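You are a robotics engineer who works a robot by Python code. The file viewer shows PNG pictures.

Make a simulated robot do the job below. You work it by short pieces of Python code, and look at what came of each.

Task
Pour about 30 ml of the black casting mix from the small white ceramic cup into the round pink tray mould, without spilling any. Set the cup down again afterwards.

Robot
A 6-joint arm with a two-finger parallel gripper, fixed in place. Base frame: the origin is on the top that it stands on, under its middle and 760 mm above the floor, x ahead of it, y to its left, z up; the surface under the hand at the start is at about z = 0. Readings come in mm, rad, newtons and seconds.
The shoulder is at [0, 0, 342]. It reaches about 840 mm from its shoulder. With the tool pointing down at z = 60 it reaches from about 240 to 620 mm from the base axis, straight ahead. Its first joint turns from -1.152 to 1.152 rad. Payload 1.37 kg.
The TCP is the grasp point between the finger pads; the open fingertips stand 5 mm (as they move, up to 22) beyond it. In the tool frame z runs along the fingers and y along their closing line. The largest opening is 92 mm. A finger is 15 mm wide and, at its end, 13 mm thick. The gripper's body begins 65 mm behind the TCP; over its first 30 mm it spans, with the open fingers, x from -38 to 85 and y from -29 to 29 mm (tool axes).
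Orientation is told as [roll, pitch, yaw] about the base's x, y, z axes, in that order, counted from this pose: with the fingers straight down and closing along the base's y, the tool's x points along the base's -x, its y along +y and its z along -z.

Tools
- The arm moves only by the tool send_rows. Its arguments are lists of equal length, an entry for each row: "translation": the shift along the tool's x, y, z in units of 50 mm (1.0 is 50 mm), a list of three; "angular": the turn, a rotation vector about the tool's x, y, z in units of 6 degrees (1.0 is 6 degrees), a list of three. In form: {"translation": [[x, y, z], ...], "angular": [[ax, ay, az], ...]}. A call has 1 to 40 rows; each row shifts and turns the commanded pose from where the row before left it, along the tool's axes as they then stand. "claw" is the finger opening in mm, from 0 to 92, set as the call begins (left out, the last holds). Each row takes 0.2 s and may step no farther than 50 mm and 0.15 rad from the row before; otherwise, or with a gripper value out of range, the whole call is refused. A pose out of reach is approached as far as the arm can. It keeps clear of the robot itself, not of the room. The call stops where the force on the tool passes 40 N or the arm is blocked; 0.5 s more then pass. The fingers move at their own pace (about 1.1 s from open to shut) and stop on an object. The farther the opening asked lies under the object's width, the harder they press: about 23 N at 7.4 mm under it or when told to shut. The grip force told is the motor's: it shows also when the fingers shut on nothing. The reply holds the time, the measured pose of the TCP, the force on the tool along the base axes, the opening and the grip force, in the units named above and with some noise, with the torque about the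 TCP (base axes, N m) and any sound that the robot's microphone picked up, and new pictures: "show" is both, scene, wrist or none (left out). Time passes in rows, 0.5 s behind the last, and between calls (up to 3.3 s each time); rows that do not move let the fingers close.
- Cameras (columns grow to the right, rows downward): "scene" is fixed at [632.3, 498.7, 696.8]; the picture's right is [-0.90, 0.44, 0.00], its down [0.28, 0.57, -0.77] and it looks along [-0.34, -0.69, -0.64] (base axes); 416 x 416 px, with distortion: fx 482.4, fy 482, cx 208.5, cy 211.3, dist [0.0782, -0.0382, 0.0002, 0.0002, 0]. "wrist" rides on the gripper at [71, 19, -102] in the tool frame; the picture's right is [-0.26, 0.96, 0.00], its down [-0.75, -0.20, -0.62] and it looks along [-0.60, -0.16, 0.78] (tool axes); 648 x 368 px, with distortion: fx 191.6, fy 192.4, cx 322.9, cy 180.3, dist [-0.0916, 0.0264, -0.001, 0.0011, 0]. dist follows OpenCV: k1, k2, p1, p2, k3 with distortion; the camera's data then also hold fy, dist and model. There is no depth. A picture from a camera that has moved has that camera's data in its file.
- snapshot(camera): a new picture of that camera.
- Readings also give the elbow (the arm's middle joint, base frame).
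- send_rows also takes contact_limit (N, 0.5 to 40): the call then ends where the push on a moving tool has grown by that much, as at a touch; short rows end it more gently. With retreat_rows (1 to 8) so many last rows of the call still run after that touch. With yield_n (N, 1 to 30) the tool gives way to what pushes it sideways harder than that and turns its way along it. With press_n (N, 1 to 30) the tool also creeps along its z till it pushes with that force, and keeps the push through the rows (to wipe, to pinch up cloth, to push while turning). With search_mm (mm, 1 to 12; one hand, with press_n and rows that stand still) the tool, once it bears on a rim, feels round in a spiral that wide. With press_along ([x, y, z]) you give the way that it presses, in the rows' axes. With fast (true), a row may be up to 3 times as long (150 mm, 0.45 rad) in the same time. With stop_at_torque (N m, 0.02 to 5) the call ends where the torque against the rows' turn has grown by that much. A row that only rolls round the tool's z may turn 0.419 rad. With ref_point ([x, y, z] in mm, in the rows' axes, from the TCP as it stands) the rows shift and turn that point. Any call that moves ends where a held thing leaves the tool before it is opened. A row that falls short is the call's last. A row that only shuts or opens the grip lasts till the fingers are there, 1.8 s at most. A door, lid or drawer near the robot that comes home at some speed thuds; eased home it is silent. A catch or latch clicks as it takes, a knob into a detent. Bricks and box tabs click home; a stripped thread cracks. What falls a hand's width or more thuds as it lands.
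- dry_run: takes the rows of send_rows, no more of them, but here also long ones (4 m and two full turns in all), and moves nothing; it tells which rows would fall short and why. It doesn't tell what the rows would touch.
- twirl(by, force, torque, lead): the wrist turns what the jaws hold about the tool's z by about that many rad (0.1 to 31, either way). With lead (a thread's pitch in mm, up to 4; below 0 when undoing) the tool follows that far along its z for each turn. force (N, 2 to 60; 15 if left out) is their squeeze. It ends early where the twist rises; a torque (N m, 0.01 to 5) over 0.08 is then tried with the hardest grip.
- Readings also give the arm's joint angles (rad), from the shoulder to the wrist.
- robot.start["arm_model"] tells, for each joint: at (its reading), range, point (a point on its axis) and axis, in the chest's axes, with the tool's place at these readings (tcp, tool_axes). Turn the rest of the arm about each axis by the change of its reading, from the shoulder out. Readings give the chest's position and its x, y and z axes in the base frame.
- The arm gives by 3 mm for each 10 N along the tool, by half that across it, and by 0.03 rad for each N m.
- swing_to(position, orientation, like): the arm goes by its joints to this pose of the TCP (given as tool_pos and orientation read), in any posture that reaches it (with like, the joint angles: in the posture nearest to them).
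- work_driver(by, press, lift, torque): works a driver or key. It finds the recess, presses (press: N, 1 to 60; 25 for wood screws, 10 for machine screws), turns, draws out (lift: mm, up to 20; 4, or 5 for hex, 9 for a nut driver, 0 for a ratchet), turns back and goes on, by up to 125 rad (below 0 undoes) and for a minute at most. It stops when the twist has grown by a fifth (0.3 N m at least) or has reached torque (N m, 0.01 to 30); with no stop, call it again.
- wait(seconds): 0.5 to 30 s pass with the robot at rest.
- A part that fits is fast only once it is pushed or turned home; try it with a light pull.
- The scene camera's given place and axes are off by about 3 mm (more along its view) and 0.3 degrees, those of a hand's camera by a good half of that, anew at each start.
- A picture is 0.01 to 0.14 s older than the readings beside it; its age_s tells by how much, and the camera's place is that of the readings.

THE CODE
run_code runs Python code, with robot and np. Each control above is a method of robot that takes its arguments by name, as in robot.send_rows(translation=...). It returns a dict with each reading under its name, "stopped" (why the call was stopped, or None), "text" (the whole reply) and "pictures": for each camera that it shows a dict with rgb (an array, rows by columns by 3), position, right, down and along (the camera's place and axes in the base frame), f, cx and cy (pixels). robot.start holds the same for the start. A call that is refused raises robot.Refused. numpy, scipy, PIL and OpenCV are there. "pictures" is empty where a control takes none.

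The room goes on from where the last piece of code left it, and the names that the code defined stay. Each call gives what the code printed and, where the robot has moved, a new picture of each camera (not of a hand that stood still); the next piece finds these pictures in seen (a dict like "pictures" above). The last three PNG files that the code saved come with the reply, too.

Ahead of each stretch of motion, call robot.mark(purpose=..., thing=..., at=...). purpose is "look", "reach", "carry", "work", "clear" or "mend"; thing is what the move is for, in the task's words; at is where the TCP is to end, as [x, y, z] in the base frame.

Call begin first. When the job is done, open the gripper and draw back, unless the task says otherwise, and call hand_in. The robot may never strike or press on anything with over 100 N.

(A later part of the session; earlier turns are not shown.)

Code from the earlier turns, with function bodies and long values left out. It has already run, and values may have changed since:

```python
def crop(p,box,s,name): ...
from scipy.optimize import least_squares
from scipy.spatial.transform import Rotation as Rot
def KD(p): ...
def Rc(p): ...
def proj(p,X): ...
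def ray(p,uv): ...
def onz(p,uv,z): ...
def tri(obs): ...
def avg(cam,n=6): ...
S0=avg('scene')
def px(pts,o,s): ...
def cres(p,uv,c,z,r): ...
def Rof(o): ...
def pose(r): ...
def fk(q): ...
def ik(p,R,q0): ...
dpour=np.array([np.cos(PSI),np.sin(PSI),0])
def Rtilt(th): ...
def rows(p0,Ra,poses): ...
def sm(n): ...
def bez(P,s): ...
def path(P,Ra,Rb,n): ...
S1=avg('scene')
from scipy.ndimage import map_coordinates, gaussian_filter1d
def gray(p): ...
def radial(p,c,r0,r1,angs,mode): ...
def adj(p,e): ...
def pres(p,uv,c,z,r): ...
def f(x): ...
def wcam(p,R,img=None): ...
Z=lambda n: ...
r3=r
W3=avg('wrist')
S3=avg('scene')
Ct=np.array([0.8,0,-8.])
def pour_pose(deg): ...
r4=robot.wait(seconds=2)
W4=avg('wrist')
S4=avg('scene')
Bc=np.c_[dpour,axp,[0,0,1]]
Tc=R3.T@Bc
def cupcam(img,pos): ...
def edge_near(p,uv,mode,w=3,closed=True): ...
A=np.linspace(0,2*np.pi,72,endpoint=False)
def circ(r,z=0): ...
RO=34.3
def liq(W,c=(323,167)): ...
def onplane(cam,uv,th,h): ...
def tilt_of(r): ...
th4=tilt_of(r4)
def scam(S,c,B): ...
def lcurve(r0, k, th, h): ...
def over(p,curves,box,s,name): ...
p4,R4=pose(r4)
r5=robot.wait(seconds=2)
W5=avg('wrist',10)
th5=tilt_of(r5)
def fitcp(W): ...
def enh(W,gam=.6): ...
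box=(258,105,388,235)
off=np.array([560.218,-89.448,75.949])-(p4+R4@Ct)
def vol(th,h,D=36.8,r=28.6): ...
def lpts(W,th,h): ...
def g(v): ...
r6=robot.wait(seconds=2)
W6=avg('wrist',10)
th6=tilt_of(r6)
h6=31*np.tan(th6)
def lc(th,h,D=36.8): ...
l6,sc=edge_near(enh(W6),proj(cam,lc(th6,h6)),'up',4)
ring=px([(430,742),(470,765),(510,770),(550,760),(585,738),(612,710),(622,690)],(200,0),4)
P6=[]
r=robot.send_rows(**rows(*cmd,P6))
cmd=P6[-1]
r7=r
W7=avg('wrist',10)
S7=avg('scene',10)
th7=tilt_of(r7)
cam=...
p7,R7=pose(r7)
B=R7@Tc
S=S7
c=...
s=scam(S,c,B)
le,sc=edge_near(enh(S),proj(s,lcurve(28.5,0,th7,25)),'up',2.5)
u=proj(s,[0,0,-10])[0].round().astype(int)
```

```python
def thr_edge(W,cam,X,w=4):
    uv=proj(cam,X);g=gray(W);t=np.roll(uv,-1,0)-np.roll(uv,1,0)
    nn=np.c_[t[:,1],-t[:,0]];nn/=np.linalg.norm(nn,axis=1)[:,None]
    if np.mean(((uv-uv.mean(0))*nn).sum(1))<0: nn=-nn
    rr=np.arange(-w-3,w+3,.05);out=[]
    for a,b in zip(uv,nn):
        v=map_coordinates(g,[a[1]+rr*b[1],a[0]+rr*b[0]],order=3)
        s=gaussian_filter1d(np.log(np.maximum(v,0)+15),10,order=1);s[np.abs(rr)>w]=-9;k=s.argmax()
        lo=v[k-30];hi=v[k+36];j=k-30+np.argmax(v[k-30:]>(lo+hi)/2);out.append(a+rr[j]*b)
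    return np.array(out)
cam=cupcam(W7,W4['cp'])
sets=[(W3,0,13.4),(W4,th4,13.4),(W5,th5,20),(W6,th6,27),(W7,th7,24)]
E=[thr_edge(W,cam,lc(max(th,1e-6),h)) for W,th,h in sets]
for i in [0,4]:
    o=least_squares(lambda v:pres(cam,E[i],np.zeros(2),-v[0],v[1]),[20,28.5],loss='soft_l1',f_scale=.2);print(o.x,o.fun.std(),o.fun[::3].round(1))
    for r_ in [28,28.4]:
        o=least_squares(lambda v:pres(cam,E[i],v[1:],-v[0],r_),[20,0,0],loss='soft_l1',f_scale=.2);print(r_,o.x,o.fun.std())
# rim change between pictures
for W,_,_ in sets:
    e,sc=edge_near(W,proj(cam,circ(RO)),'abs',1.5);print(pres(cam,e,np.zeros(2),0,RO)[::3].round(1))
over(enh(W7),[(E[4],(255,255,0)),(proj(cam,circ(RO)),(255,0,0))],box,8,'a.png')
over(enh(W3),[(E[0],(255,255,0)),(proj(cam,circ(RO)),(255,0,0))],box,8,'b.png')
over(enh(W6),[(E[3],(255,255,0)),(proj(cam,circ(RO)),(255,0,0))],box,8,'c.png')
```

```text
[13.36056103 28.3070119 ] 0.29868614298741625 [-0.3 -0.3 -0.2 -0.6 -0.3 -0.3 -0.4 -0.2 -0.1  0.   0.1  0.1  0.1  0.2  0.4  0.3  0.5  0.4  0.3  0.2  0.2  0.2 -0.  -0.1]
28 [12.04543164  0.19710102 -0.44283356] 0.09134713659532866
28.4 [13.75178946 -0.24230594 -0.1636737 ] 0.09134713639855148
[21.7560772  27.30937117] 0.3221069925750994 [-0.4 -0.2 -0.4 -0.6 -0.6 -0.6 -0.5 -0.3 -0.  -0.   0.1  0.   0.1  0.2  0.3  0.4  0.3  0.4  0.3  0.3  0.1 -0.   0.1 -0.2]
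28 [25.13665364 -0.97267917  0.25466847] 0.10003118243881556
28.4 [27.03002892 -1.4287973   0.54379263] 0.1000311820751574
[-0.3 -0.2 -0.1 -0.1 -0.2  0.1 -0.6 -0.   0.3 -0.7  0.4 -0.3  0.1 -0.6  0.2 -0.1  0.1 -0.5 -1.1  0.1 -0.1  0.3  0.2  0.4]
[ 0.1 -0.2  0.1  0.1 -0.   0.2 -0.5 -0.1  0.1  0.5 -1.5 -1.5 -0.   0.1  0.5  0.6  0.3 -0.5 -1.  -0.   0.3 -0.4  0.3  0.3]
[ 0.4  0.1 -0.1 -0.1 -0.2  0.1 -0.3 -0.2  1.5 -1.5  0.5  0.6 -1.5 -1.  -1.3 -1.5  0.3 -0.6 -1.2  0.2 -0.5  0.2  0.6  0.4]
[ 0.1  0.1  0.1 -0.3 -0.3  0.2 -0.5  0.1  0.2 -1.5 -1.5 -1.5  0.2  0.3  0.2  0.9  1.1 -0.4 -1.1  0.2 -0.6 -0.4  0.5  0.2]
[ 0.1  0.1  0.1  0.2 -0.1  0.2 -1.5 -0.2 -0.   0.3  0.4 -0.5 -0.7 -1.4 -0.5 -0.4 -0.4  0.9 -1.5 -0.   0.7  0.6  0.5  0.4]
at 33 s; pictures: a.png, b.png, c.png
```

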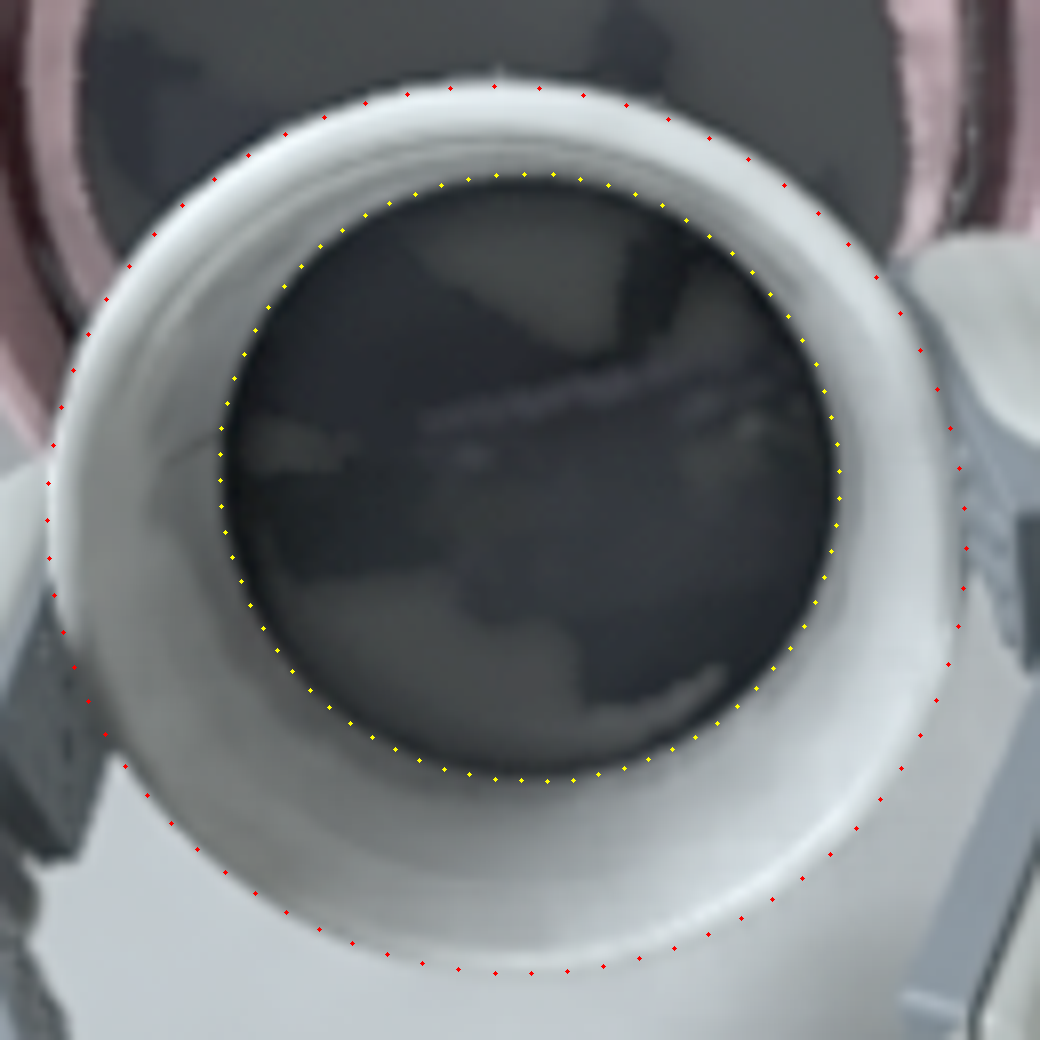

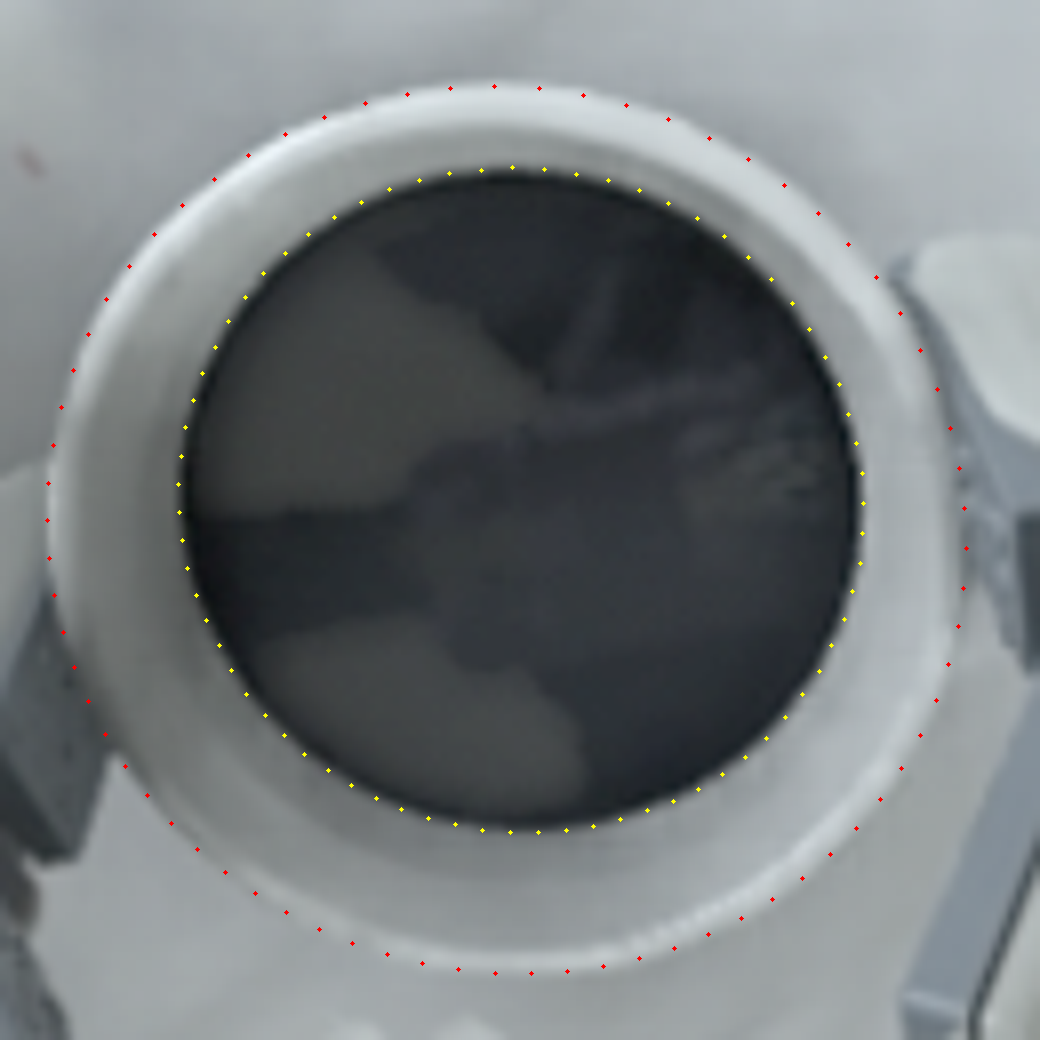

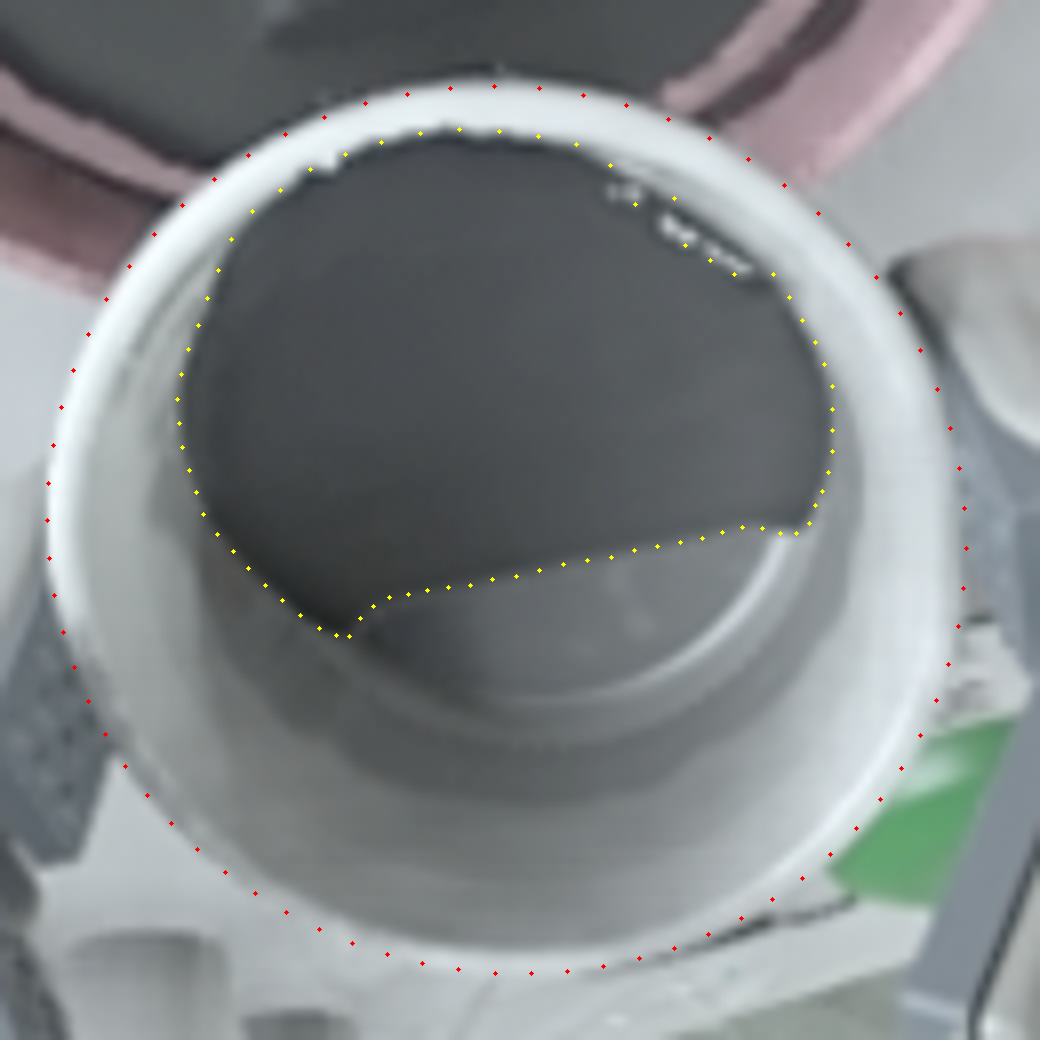

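```python
ups=[(pose(rr_)[1]@Tc)[2] for rr_ in [r3,r4,r5,r6,r7]];ups[0]=np.array([0,0,1.]);print(np.round(ups,3))
def pts(v,i,e):
    h=[v[0],v[0]+v[9],v[1],v[2],v[3]][i]
    Q=Rot.from_rotvec(np.radians([v[10],v[11]+(v[12] if i else 0),0])).as_matrix()
    c=Q@(W4['cp']+[v[7]+(v[13] if i==0 else 0),v[8]+(v[14] if i==0 else 0),0]);d=ray(cam,e)@Q.T
    n=Rot.from_rotvec(np.radians([0,v[12] if i else 0,0])).as_matrix()@ups[i];n=n/n[2]
    return c+d*((-h-n@c)/(d@n))[:,None]
v0=np.r_[13.4,20,27,24,28,0.03,0,np.zeros(8)]
ms=[]
for i in range(5):
    z=pts(v0,i,E[i])[:,2];ms.append((z<-9)&(z>-33))
for sig_slip,sig_c in [(.01,1e-5),(.5,1e-5),(.5,1e-3)]:
    def g(v):
        out=[]
        for i in range(5):
            X=pts(v,i,E[i][ms[i]]);z=X[:,2]+20;out.append((np.hypot(X[:,0],X[:,1])-(v[4]+v[5]*z+v[6]*z*z))/.1)
        return np.concatenate(out+[[v[6]/sig_c,v[7]/.3,v[8]/.3,v[9]/.2,v[10]/.3,v[11]/.3,v[12]/sig_slip,v[13]/.1,v[14]/.1]])
    o=least_squares(g,v0,loss='soft_l1',x_scale='jac');v=o.x;print(v.round(3),np.median(abs(o.fun)))
    rm=v[4]+v[5]*(20-(v[0]+v[3])/2);print('drop',v[3]-v[0],'ml',np.pi*rm**2*(v[3]-v[0])/1000)
    D=-np.median(pts(v,3,E[3])[31:42,2]);D5=-np.median(pts(v,2,E[2])[34:39,2])
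    def vol2(th,h):
        zz=np.linspace(-D,0,400);zz=(zz[1:]+zz[:-1])/2;rr=v[4]+v[5]*(zz+20)+v[6]*(zz+20)**2
        x=np.clip((zz+h)/max(np.tan(th),1e-6),-rr,rr)
        return np.sum(rr**2*np.arccos(x/rr)-x*np.sqrt(rr**2-x**2))*(zz[1]-zz[0])/1000
    print(D,D5,vol2(0,v[0]),vol2(th5,v[1]),vol2(th6,v[2]),vol2(0,v[3]))
# scene: same offset for 15 deg and upright
for S,p_,R_,th,h in [(S4,p4,R4,th4,13.4),(S7,p7,R7,th7,24)]:
    s=scam(S,p_+R_@Ct+off,R_@Tc);e=thr_edge(S,s,lcurve(28,0,th,h),2)
    en,_=edge_near(S,proj(s,circ(33.5)),'ridge',2)
    print(least_squares(lambda q:np.hypot(*onplane(s,e[36:45],th,q[0])[:,:2].T)-28,[h]).x,least_squares(lambda q:np.hypot(*onplane(s,e[28:36],th,q[0])[:,:2].T)-28,[h]).x,pres(s,en,np.zeros(2),0,33.5)[[60,62,64,66,68,70,0,2]].round(2))
```

```text
[[ 0.     0.     1.   ]
 [-0.26   0.004  0.966]
 [-0.545  0.009  0.839]
 [-0.653  0.003  0.758]
 [-0.001 -0.003  1.   ]]
[-57.013 -55.143 -52.575 -53.09    5.254   0.085  -0.    -17.755  11.381  -0.375  -0.382  -0.126   0.     -0.104  -0.003] 0.2729911337387225
drop 3.923738572579609 ml 1.6691753668202676
-49.09351646116023 -48.630254223764986 -12.834474831531757 -12.827750863114424 -12.585556531878398 -12.834474831531757
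[-55.575 -53.656 -51.018 -51.543   5.675   0.086  -0.    -17.472  11.164  -0.383  -0.373  -0.117   0.086  -0.03   -0.003] 0.2737397055396862
drop 4.031588221780886 ml 1.8143515317649546
-47.442869607199064 -46.9751550476659 -13.418846019534431 -13.411421091937276 -13.147769953253276 -13.418846019534431
[-55.529 -53.613 -50.973 -51.496   4.764   0.111  -0.    -17.453  11.161  -0.384  -0.368  -0.124   0.085  -0.031  -0.003] 0.26737477641244567
drop 4.033069716284494 ml 2.10711834491935
-47.39525776505434 -46.92694314714823 -12.974428343194 -12.96703976115534 -12.703853583840544 -12.974428343194
[11.12063622] [11.54762382] [-0.02  0.1  -0.01  0.25  0.1   0.15 -0.   -0.  ]
[23.28153142] [24.15863113] [1.05 0.98 0.86 1.1  0.7  0.76 0.83 0.52]
at 33 s; pictures: none, as the robot has not moved
```

```python
for sig_slip,sig_c in [(.01,1e-5),(.5,1e-5),(.5,1e-3)]:
    def g(v):
        out=[]
        for i in range(5):
            X=pts(v,i,E[i][ms[i]]);z=X[:,2]+20;e=(np.hypot(X[:,0],X[:,1])-(v[4]+v[5]*z+v[6]*z*z))/.15*127/(107.4-X[:,2])
            out.append(np.sign(e)*np.sqrt(2*(np.sqrt(1+e*e)-1)))
        return np.concatenate(out+[[v[6]/sig_c,v[7]/.2,v[8]/.2,v[9]/.2,v[10]/.3,v[11]/.3,v[12]/sig_slip,v[13]/.1,v[14]/.1]])
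    o=least_squares(g,v0,x_scale='jac');v=o.x;print(v.round(3),np.median(abs(o.fun)))
    rm=v[4]+v[5]*(20-(v[0]+v[3])/2);print('drop',v[3]-v[0],'ml',np.pi*rm**2*(v[3]-v[0])/1000)
    D=-np.median(pts(v,3,E[3])[31:42,2]);D5=-np.median(pts(v,2,E[2])[34:39,2])
    print(D,D5,vol2(0,v[0]),vol2(th5,v[1]),vol2(th6,v[2]),vol2(0,v[3]))
```

```text
[12.829 17.334 23.496 22.249 27.575  0.084 -0.     0.219  0.403 -0.816 -0.298 -0.13  -0.001 -0.243  0.009] 0.42187442787008933
drop 9.419723515494503 ml 22.841351236324222
31.820645933724037 32.88058951336025 44.70947858165137 34.91262809125529 24.339100353905007 21.88953285763463
[13.163 17.84  24.082 22.753 27.716  0.081 -0.     0.221  0.36  -0.775 -0.359  0.015 -0.553 -0.118  0.02 ] 0.4369866183600969
drop 9.590557756161212 ml 23.42002806515362
32.5286601074955 33.73537971817693 46.07116039460264 35.62248668869017 24.744191331939412 22.57467898711338
[13.301 17.923 24.169 22.88  27.766  0.084 -0.001  0.202  0.329 -0.782 -0.329 -0.026 -0.64  -0.08   0.018] 0.43453351300218857
drop 9.579564178518655 ml 23.47104247888381
32.60892066045467 33.84813482551378 45.80933051015035 35.603276700980636 24.72455375432008 22.393921290254784
at 33 s; pictures: none, as the robot has not moved
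```

```python
S7=avg('scene',20)
def lens(S,c0,B):
    s=scam(S,c0,B);az=np.arctan2(s['position'][1],s['position'][0])
    u=np.array([np.cos(az),np.sin(az),0]);w=np.array([-np.sin(az),np.cos(az),0])
    g=gray(S);t=np.arange(-45,75,.1);res=[]
    for y in np.arange(-12,12.1,3):
        uv=proj(s,t[:,None]*u+y*w);v=map_coordinates(g,[uv[:,1],uv[:,0]],order=3);d=gaussian_filter1d(v,6,order=1)
        dl=gaussian_filter1d(np.log(v+10),6,order=1)
        m=(t>-22)&(t<8);k1=np.where(m,dl,9).argmin();m=(t>20)&(t<38);k2=np.where(m,d,-9).argmax()
        lv=(v[k1-25]+v[k1+25])/2;j=k1-25+np.argmax(v[k1-25:]<lv)
        res.append((y,t[j],t[k2]))
    return s,u,w,np.array(res)
out={}
for nm,S,c0,B,ratio in [('S0',S0,np.array([292.88,-92.75,42.25]),Bc,.2344),('S1',S1,np.array([292.88,-92.75,42.25]),Bc,.2344),('S3',S3,np.array([292.88,-92.75,42.25]),Bc,.2344),('S7',S7,c,R7@Tc,.2113)]:
    s,u,w,res=lens(S,c0,B)
    for ro in [30.5,31.5]:
        sh=np.mean(res[:,2]-np.sqrt(ro**2-res[:,0]**2))
        uv=proj(s,(res[:,1:2]-sh)*u+res[:,:1]*w)
        o=least_squares(lambda q:np.hypot(*onplane(s,uv,0,q[0])[:,:2].T)-ratio*(107.4+q[0]),[20]);print(nm,ro,round(sh,2),o.x.round(2),o.fun.round(1))
crop(enh(S1),(208,232,256,280),20,'a.png')
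crop(enh(S7),(68,262,122,316),18,'b.png')
```

```text
S0 30.5 1.32 [12.36] [ 0.1 -0.1  0.2  0.3  0.3 -0.2 -0.4  0.1 -0.2]
S0 31.5 0.29 [13.65] [ 0.1 -0.1  0.2  0.3  0.3 -0.2 -0.4  0.1 -0.3]
S1 30.5 1.35 [12.34] [ 0.2 -0.1  0.2  0.3  0.3 -0.1 -0.4  0.  -0.3]
S1 31.5 0.31 [13.63] [ 0.1 -0.1  0.2  0.3  0.3 -0.1 -0.4  0.  -0.3]
S3 30.5 1.26 [12.41] [ 0.1 -0.1  0.   0.3  0.3 -0.1 -0.5  0.1 -0.3]
S3 31.5 0.22 [13.7] [ 0.1 -0.1  0.   0.4  0.3 -0.1 -0.5  0.1 -0.3]
S7 30.5 1.2 [20.36] [ 0.   0.   0.3  0.1 -0.2 -0.  -0.1 -0.2 -0.1]
S7 31.5 0.17 [21.79] [ 0.   0.   0.3  0.1 -0.2  0.  -0.1 -0.2 -0.1]
at 33 s; pictures: a.png, b.png
```

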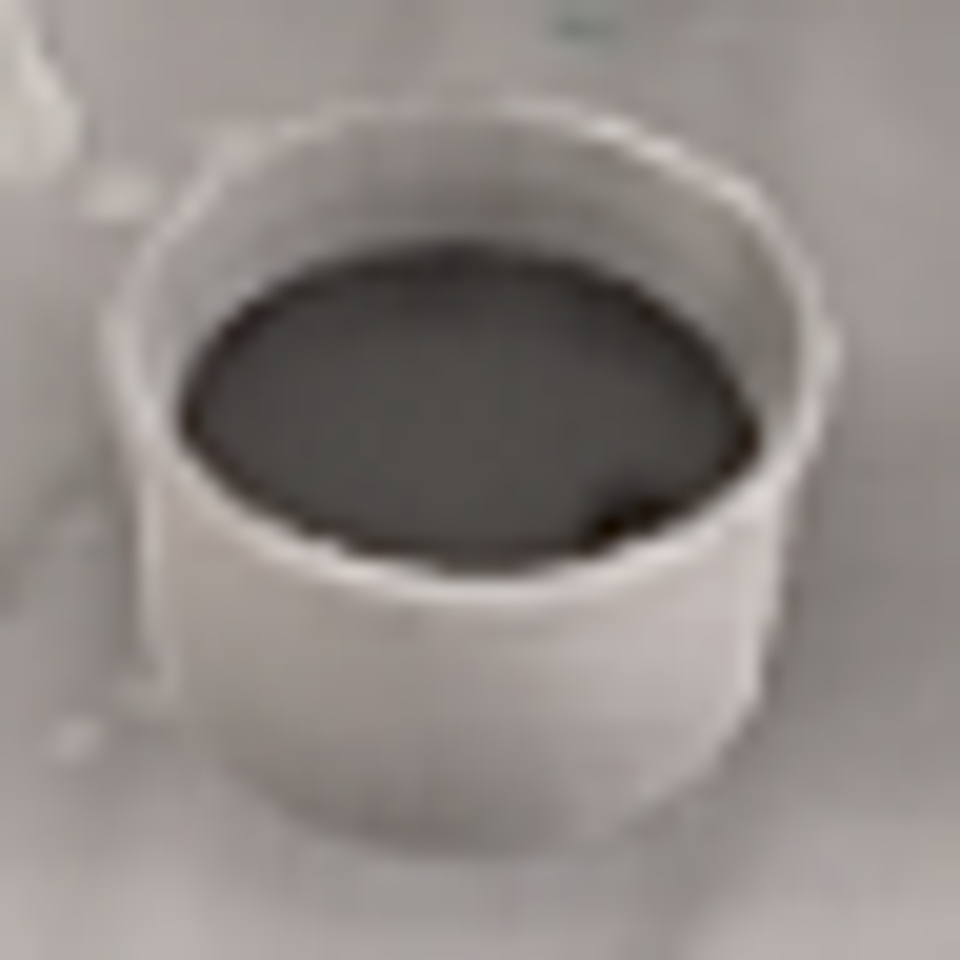

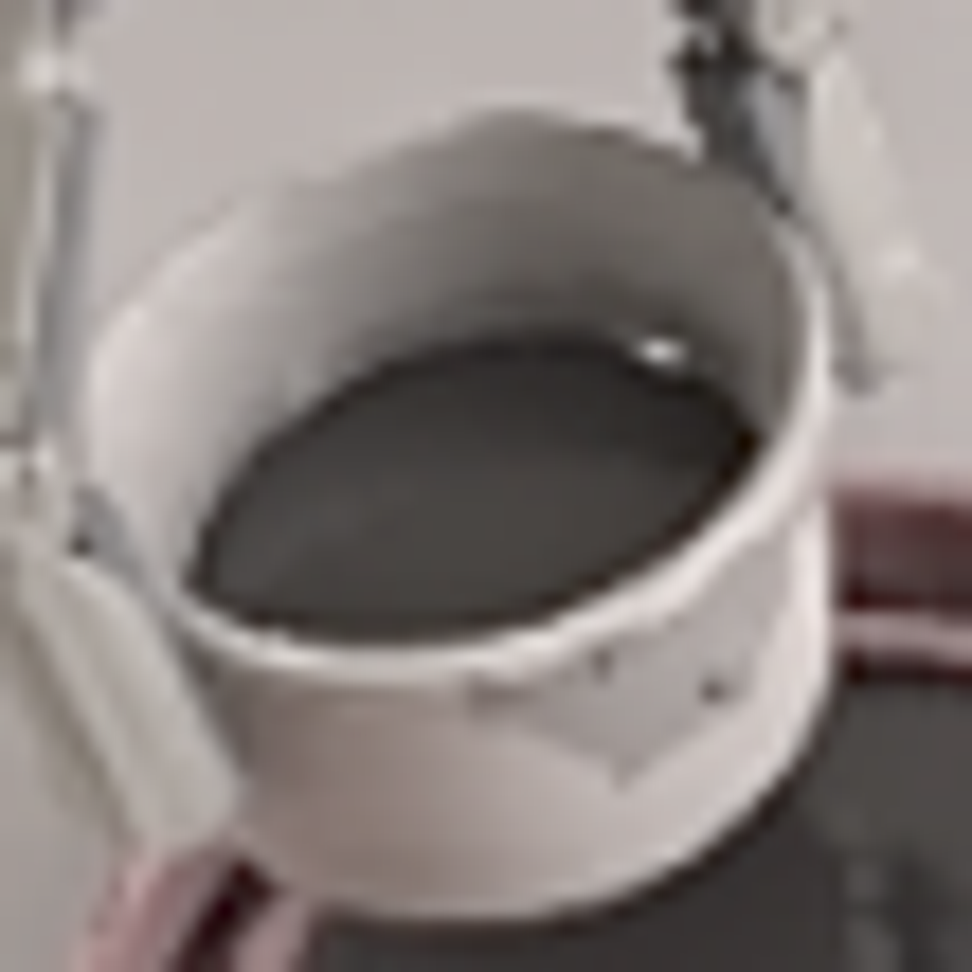

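```python
def oncone(e,k,cpos,h0=13.4,r0=28.31):
    d=ray(cam,e);out=[]
    for dd in d:
        zz=np.linspace(0,-50,1001);X=cpos+dd*((zz-cpos[2])/dd[2])[:,None]
        f_=np.hypot(X[:,0],X[:,1])-(r0+k*(zz+h0));out.append(X[np.abs(f_).argmin()])
    return np.array(out)
cpos=W4['cp']+[.14,.22,0]
print(np.degrees(A[12:56:3]).round())
for k in [.08,.10,.12]:
    print('k',k)
    for i in range(5):
        X=oncone(E[i],k,cpos);lipz=ups[i]@[31,0,0]
        print(i,(X@ups[i]-lipz)[12:56:3].round(1))
# rings on the floor of the cup
q=dict(W6);q['rgb']=np.clip((W6['rgb'].astype(float)-20)*3,0,255).astype(np.uint8)
over(q,[],(275,135,375,225),10,'a.png')
q=dict(W5);q['rgb']=np.clip((W5['rgb'].astype(float)-15)*3,0,255).astype(np.uint8)
over(q,[],(275,115,375,225),9,'b.png')
q=dict(W4);q['rgb']=np.clip((W4['rgb'].astype(float)-5)*4,0,255).astype(np.uint8)
over(q,[],(275,115,375,225),9,'c.png')
```

```text
[ 60.  75.  90. 105. 120. 135. 150. 165. 180. 195. 210. 225. 240. 255. 270.]
k 0.08
0 [-13.2 -13.2 -13.5 -13.4 -13.3 -13.2 -13.3 -13.4 -13.5 -13.4 -13.3 -13.6 -13.2 -13.2 -13.6]
1 [-4.7 -4.1 -3.7 -3.7 -3.4 -3.6 -3.5 -3.5 -3.5 -6.1 -3.7 -3.6 -3.5 -3.4 -3.3]
2 [ 1.6  2.1  2.1  1.9  2.2  2.6  2.8  0.4 -0.7  0.4  1.9  2.1  2.   2.   3.4]
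3 [ 1.7  1.9  2.1  2.4  2.8 -4.8 -8.1 -7.8 -7.8 -7.7 -7.5 -7.3  2.1  2.2  2.3]
4 [-23.4 -23.2 -22.9 -22.6 -22.2 -22.3 -22.2 -22.4 -22.4 -22.4 -22.6 -22.5 -22.9 -23.3 -24.2]
k 0.1
0 [-13.2 -13.3 -13.5 -13.4 -13.3 -13.2 -13.3 -13.4 -13.5 -13.4 -13.3 -13.5 -13.2 -13.2 -13.5]
1 [-4.8 -4.3 -3.8 -3.6 -3.3 -3.4 -3.4 -3.3 -3.3 -5.8 -3.5 -3.4 -3.4 -3.4 -3.6]
2 [ 1.4  2.1  2.2  2.1  2.5  2.9  3.2  0.9 -0.1  1.   2.5  2.7  2.5  2.5  3.5]
3 [ 1.7  2.   2.3  2.8  3.3 -4.  -8.1 -7.8 -7.8 -7.7 -7.5 -6.2  3.   3.   3.1]
4 [-22.8 -22.7 -22.5 -22.2 -21.9 -22.  -21.9 -22.1 -22.  -22.  -22.1 -22.  -22.2 -22.4 -22.8]
k 0.12
0 [-13.2 -13.3 -13.5 -13.4 -13.3 -13.3 -13.3 -13.4 -13.5 -13.4 -13.3 -13.5 -13.2 -13.2 -13.5]
1 [-5.  -4.4 -3.8 -3.6 -3.3 -3.4 -3.2 -3.2 -3.2 -5.6 -3.3 -3.3 -3.3 -3.4 -3.7]
2 [1.2 2.1 2.3 2.3 2.8 3.3 3.6 1.4 0.5 1.6 3.  3.3 3.  2.9 3.7]
3 [ 1.6  2.1  2.6  3.1  3.7 -3.4 -8.1 -7.8 -7.8 -7.7 -7.5 -4.9  3.8  3.8  3.6]
4 [-22.2 -22.2 -22.1 -21.9 -21.6 -21.7 -21.6 -21.8 -21.7 -21.7 -21.8 -21.5 -21.7 -21.6 -21.7]
at 33 s; pictures: a.png, b.png, c.png
```

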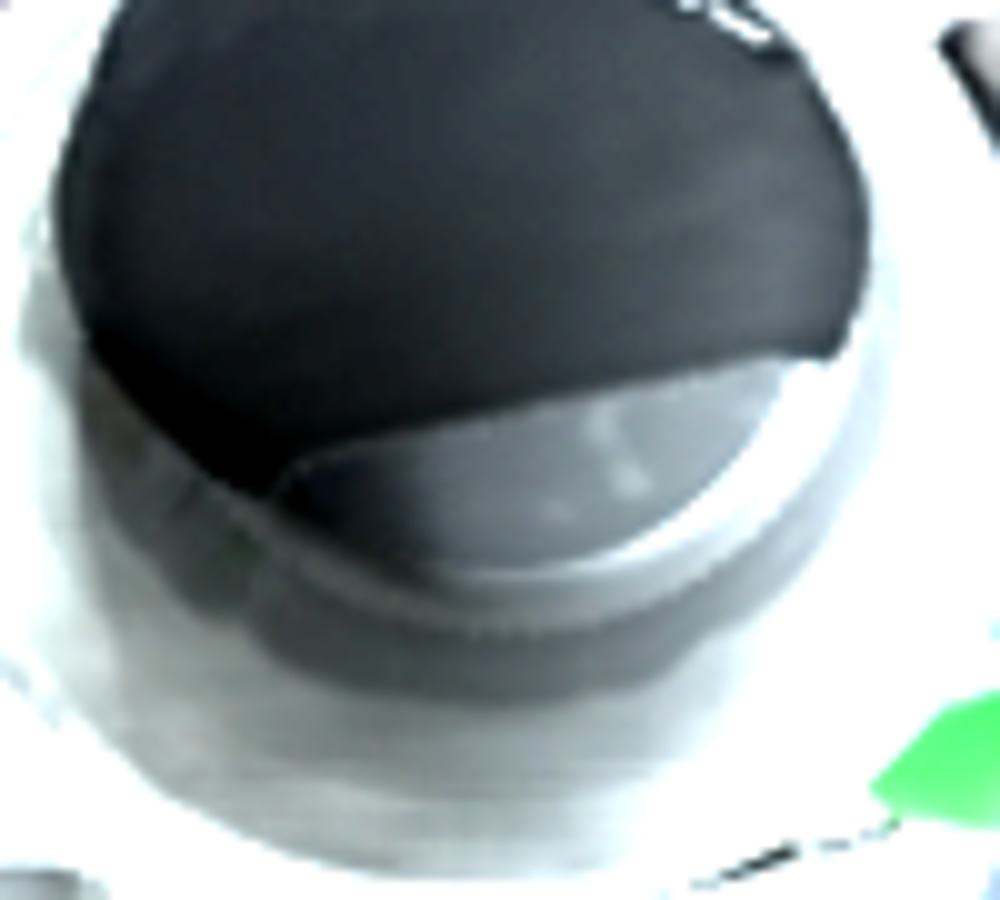

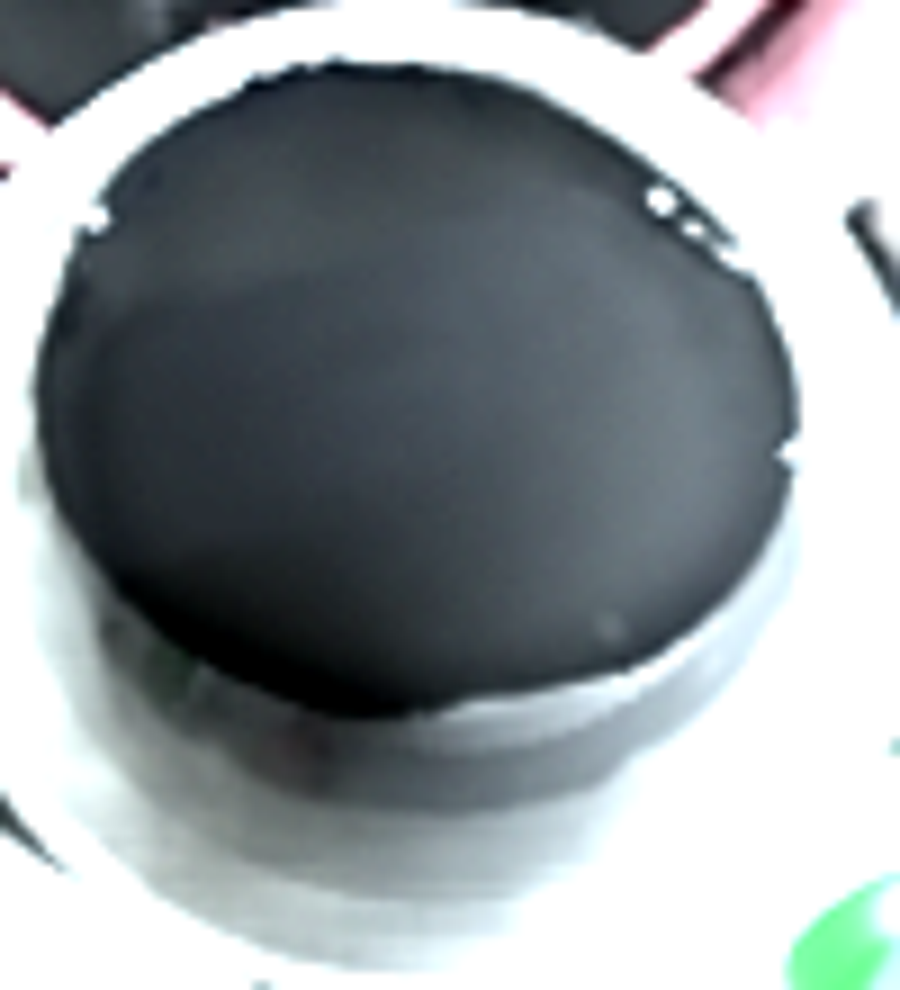

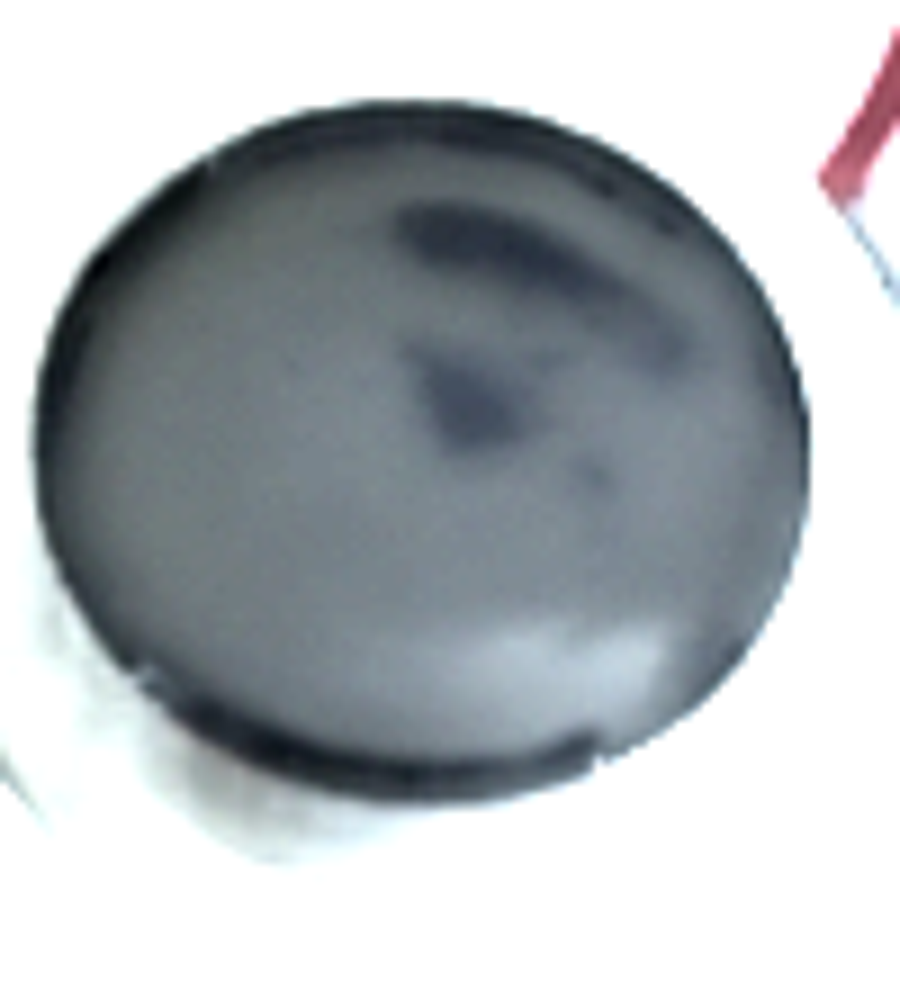

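```python
from scipy.optimize import brentq
def vol3(th,h,D,k):
    zz=np.linspace(-D,0,600);zz=(zz[1:]+zz[:-1])/2;rr=28.31+k*(zz+13.4)+np.interp(zz,[-4,0],[0,1.1])
    x=np.clip((zz+h)/max(np.tan(th),1e-6),-rr,rr)
    return np.sum(rr**2*np.arccos(x/rr)-x*np.sqrt(rr**2-x**2))*(zz[1]-zz[0])/1000
models=[]
for k in [.09,.12]:
    for e_ in [-.5,0,1,2,2.7]:
        hh=lambda t:31*np.tan(t)-e_/np.cos(t)
        D=-np.median(onplane(cam,E[3][31:42],th6,hh(th6))[:,2]);V6=vol3(th6,hh(th6),D,k)
        h7=22.2 if k<.1 else 21.7
        m_=brentq(lambda m:vol3(1e-2,h7+m,D,k)-V6,-5,8);V0=vol3(1e-2,13.4+m_,D,k)
        models.append((k,e_,D,m_,V0))
        print(k,e_,'D %.1f m %.1f V0 %.1f'%(D,m_,V0),[(d,round(V0-vol3(np.radians(d),hh(np.radians(d)),D,k),1)) for d in [33,40.7,47,48,49,50,51]])
```

```text
0.09 -0.5 D 37.3 m 3.2 V0 47.7 [(33, np.float64(8.7)), (40.7, np.float64(21.0)), (47, np.float64(28.8)), (48, np.float64(29.9)), (49, np.float64(30.9)), (50, np.float64(31.9)), (51, np.float64(32.9))]
0.09 0 D 36.4 m 2.5 V0 47.6 [(33, np.float64(9.0)), (40.7, np.float64(21.1)), (47, np.float64(28.8)), (48, np.float64(29.8)), (49, np.float64(30.8)), (50, np.float64(31.8)), (51, np.float64(32.7))]
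0.09 1 D 34.7 m 1.1 V0 47.3 [(33, np.float64(9.7)), (40.7, np.float64(21.3)), (47, np.float64(28.6)), (48, np.float64(29.6)), (49, np.float64(30.6)), (50, np.float64(31.5)), (51, np.float64(32.4))]
0.09 2 D 32.9 m -0.4 V0 47.1 [(33, np.float64(10.3)), (40.7, np.float64(21.5)), (47, np.float64(28.5)), (48, np.float64(29.4)), (49, np.float64(30.3)), (50, np.float64(31.2)), (51, np.float64(32.0))]
0.09 2.7 D 31.7 m -1.4 V0 46.9 [(33, np.float64(10.8)), (40.7, np.float64(21.7)), (47, np.float64(28.4)), (48, np.float64(29.3)), (49, np.float64(30.1)), (50, np.float64(31.0)), (51, np.float64(31.8))]
0.12 -0.5 D 37.3 m 3.6 V0 45.5 [(33, np.float64(7.3)), (40.7, np.float64(19.5)), (47, np.float64(27.2)), (48, np.float64(28.3)), (49, np.float64(29.3)), (50, np.float64(30.2)), (51, np.float64(31.2))]
0.12 0 D 36.4 m 2.9 V0 45.4 [(33, np.float64(7.7)), (40.7, np.float64(19.6)), (47, np.float64(27.2)), (48, np.float64(28.2)), (49, np.float64(29.2)), (50, np.float64(30.1)), (51, np.float64(31.0))]
0.12 1 D 34.7 m 1.4 V0 45.4 [(33, np.float64(8.3)), (40.7, np.float64(19.9)), (47, np.float64(27.1)), (48, np.float64(28.1)), (49, np.float64(29.0)), (50, np.float64(29.9)), (51, np.float64(30.8))]
0.12 2 D 32.9 m -0.0 V0 45.3 [(33, np.float64(9.0)), (40.7, np.float64(20.1)), (47, np.float64(27.0)), (48, np.float64(27.9)), (49, np.float64(28.8)), (50, np.float64(29.7)), (51, np.float64(30.5))]
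0.12 2.7 D 31.7 m -1.0 V0 45.2 [(33, np.float64(9.5)), (40.7, np.float64(20.3)), (47, np.float64(26.9)), (48, np.float64(27.8)), (49, np.float64(28.7)), (50, np.float64(29.5)), (51, np.float64(30.3))]
at 33 s; pictures: none, as the robot has not moved
```

```python
degs=[1.5,5,10,15.5,21,26,30.5,34,36.7,38.7,40.2,41.3]+list(np.linspace(42.2,49.3,9))
P7=[]
for d in degs:
    p_,R_=pour_pose(d);s=min(d/40,1);P7.append((p_+[0,0,8*(1-s)]+8*s*dpour,R_))
d=robot.dry_run(**rows(*cmd,P7))['text'];assert 'every row' in d,d
robot.mark(purpose='work',thing='pour black casting mix into the pink tray mould',at=P7[-1][0].round(1).tolist())
r=robot.send_rows(**rows(*cmd,P7),show='wrist'); print(r['text']); cmd=P7[-1]
crop(r['pictures']['wrist'],(200,0,460,260),4,'c.png')
r8=robot.wait(seconds=2);print(r8['text'])
W8=avg('wrist');S8=avg('scene')
crop(W8,(200,0,460,260),4,'a.png')
crop(S8,(40,220,180,370),7,'b.png')
```

```text
time_s: 37.7
tool_pos: [556.1, -75.7, 74.4]
orientation: [0.0, -0.516, -1.227]
ft_force: [-0.2, -0.5, -0.7]
torque: [0.0, 0.05, -0.02]
finger_gap: 68.1
grip_force: 23.2
joint angles: [-0.028, 1.154, 0.0, 1.388, -0.908, 0.635, 2.011]
elbow: [338.7, 10.3, 458.2]
joints allow a turn about the tool's z of: [0.873, -4.887]
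chest position: [0.3, 0.7, 342.0]
chest axes: [[1.0, 0.0, 0.0], [0.0, 1.0, 0.0], [0.0, 0.0, 1.0]]
time_s: 40.2
tool_pos: [556.1, -75.5, 74.3]
orientation: [0.0, -0.512, -1.226]
ft_force: [-0.4, 1.0, -1.1]
mean force: [0.16, -0.03, -1.23]
torque: [0.01, 0.02, 0.02]
finger_gap: 68.1
grip_force: 22.2
joint angles: [-0.028, 1.154, 0.0, 1.388, -0.906, 0.635, 2.009]
elbow: [338.7, 10.3, 458.2]
chest position: [0.3, 0.7, 342.0]
chest axes: [[1.0, 0.0, 0.0], [0.0, 1.0, 0.0], [0.0, 0.0, 1.0]]
at 41 s; pictures: scene, wrist, c.png, a.png, b.png
```

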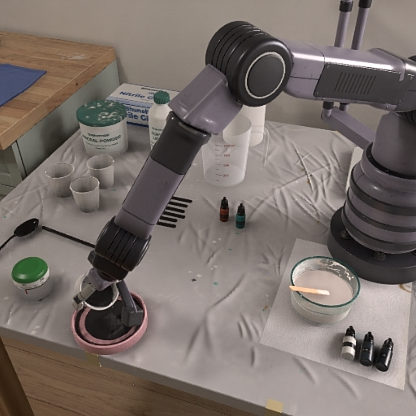

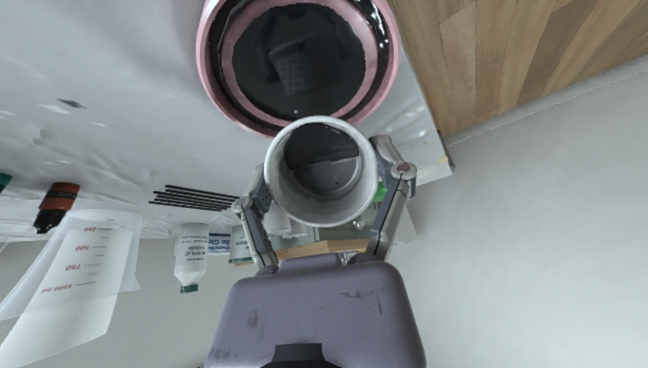

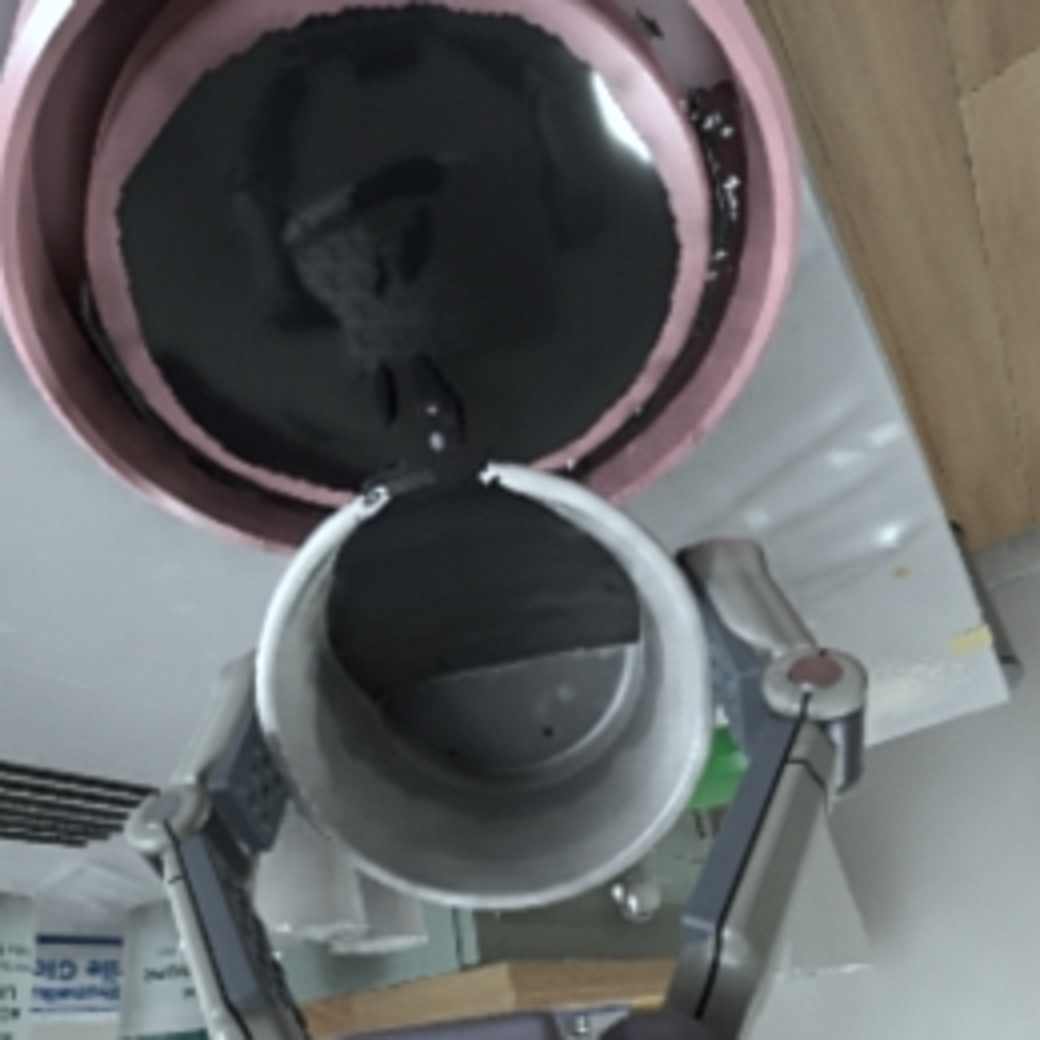

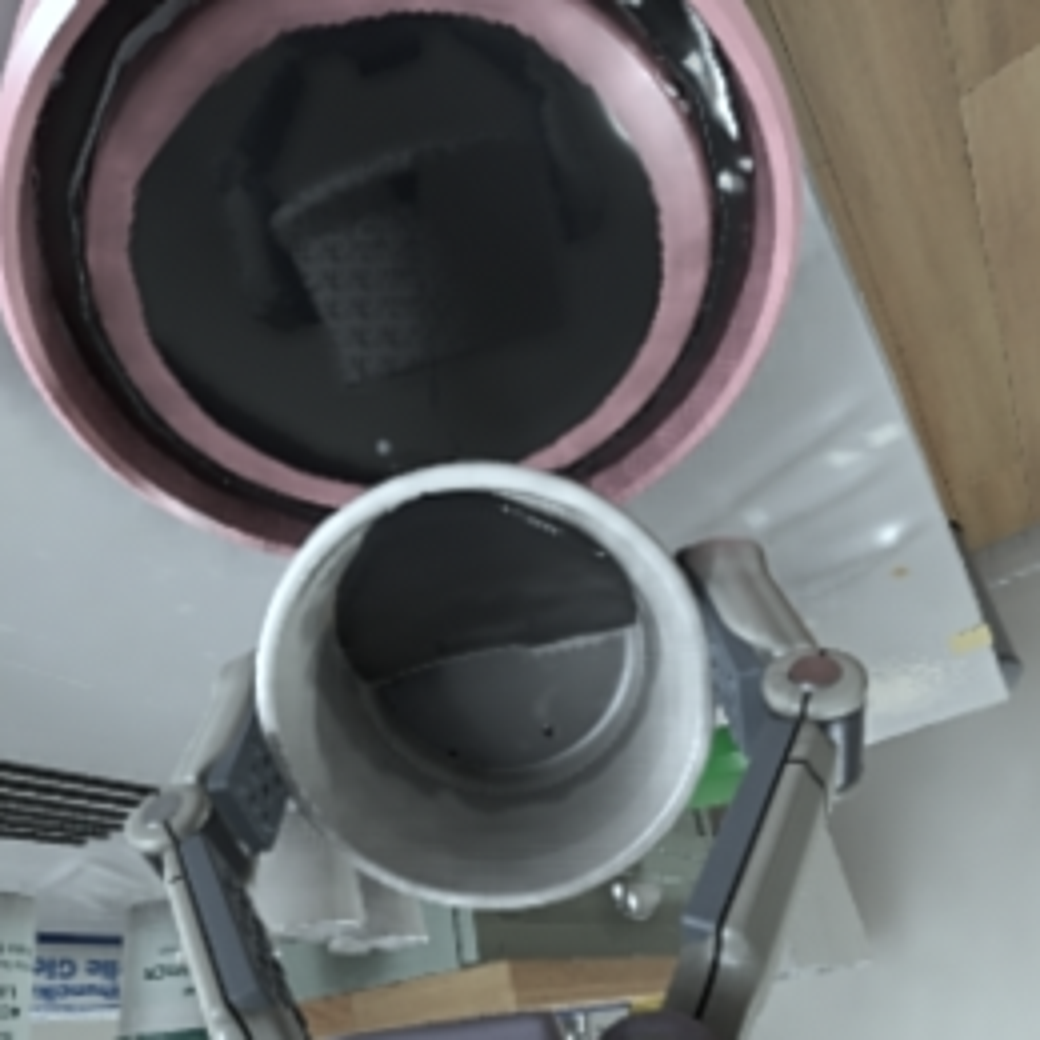

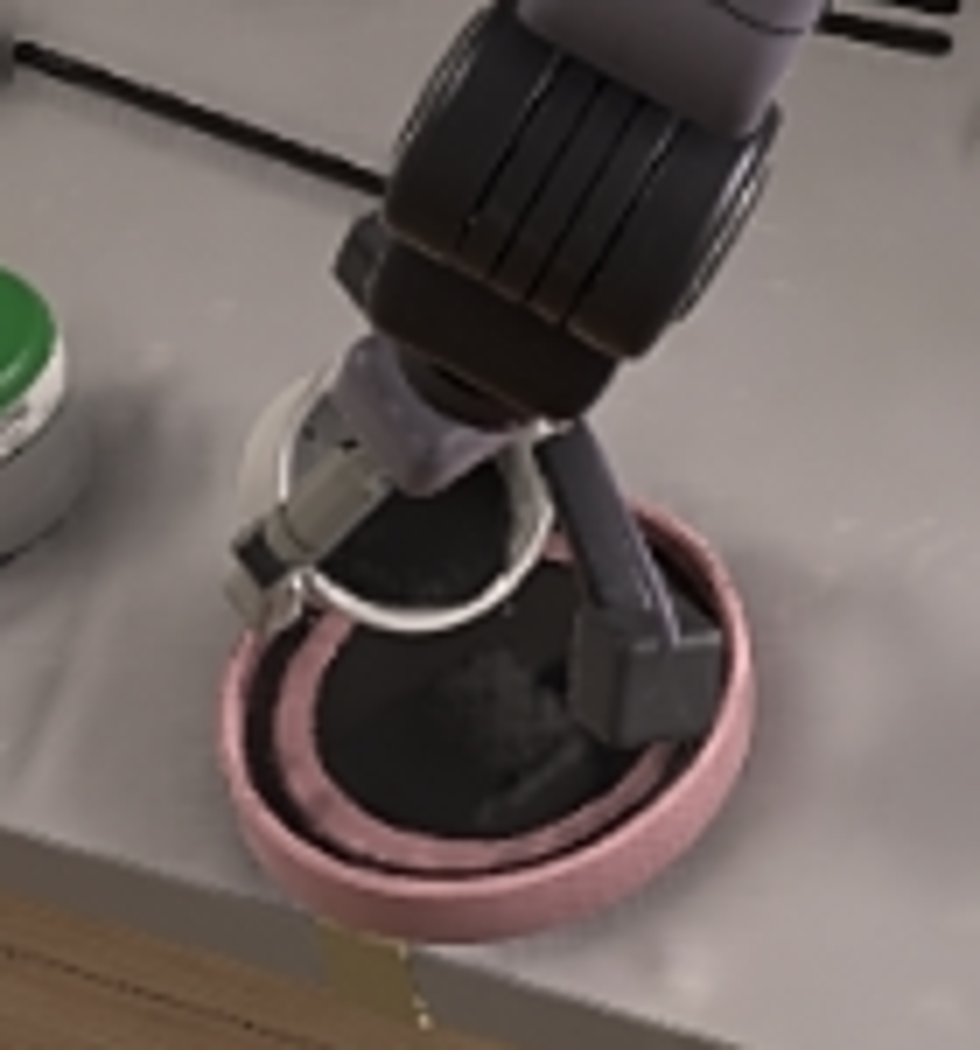

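```python
W8=avg('wrist');th8=tilt_of(r8);print(np.degrees(th8),fitcp(W8))
line=px([(400,674),(440,660),(480,647),(520,645),(560,637),(600,629)],(200,0),4)
for k,e_,D,m_,V0 in models:
    X=onplane(cam,line,0,D);h=np.mean(X[:,0])*np.tan(th8)+D
    print(k,e_,round(h,1),round(31*np.tan(th8)-e_/np.cos(th8),1),round(V0-vol3(th8,h,D,k),1))
```

```text
49.388275135803106 [ 31.18547982 -19.92968568 106.99639333]
0.09 -0.5 36.9 36.9 31.3
0.09 0 36.2 36.2 31.3
0.09 1 34.9 34.6 31.3
0.09 2 33.6 33.1 31.3
0.09 2.7 32.7 32.0 31.3
0.12 -0.5 36.9 36.9 29.6
0.12 0 36.2 36.2 29.7
0.12 1 34.9 34.6 29.7
0.12 2 33.6 33.1 29.8
0.12 2.7 32.7 32.0 29.8
at 41 s; pictures: none, as the robot has not moved
```

```python
P8=[]
for s in sm(12):
    p_,R_=pour_pose(49.3*(1-s));P8.append((p_+[0,0,8*s]+8*dpour,R_))
robot.mark(purpose='work',thing='end the pour, small white ceramic cup upright',at=P8[-1][0].round(1).tolist())
r9=robot.send_rows(**rows(*cmd,P8)); print(r9['text']); cmd=P8[-1]
```

```text
time_s: 43.4
tool_pos: [557.7, -80.7, 70.2]
orientation: [0.002, 0.35, -1.226]
ft_force: [0.4, -0.2, -0.9]
torque: [0.0, 0.0, -0.01]
finger_gap: 68.1
grip_force: 22.8
joint angles: [0.241, 1.325, 0.0, 0.899, 0.321, 1.136, 0.817]
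elbow: [346.5, -84.3, 401.6]
joints allow a turn about the tool's z of: [2.094, -3.84]
chest position: [0.3, 0.7, 342.0]
chest axes: [[1.0, 0.0, 0.0], [0.0, 1.0, 0.0], [0.0, 0.0, 1.0]]
at 44 s; pictures: scene, wrist
```

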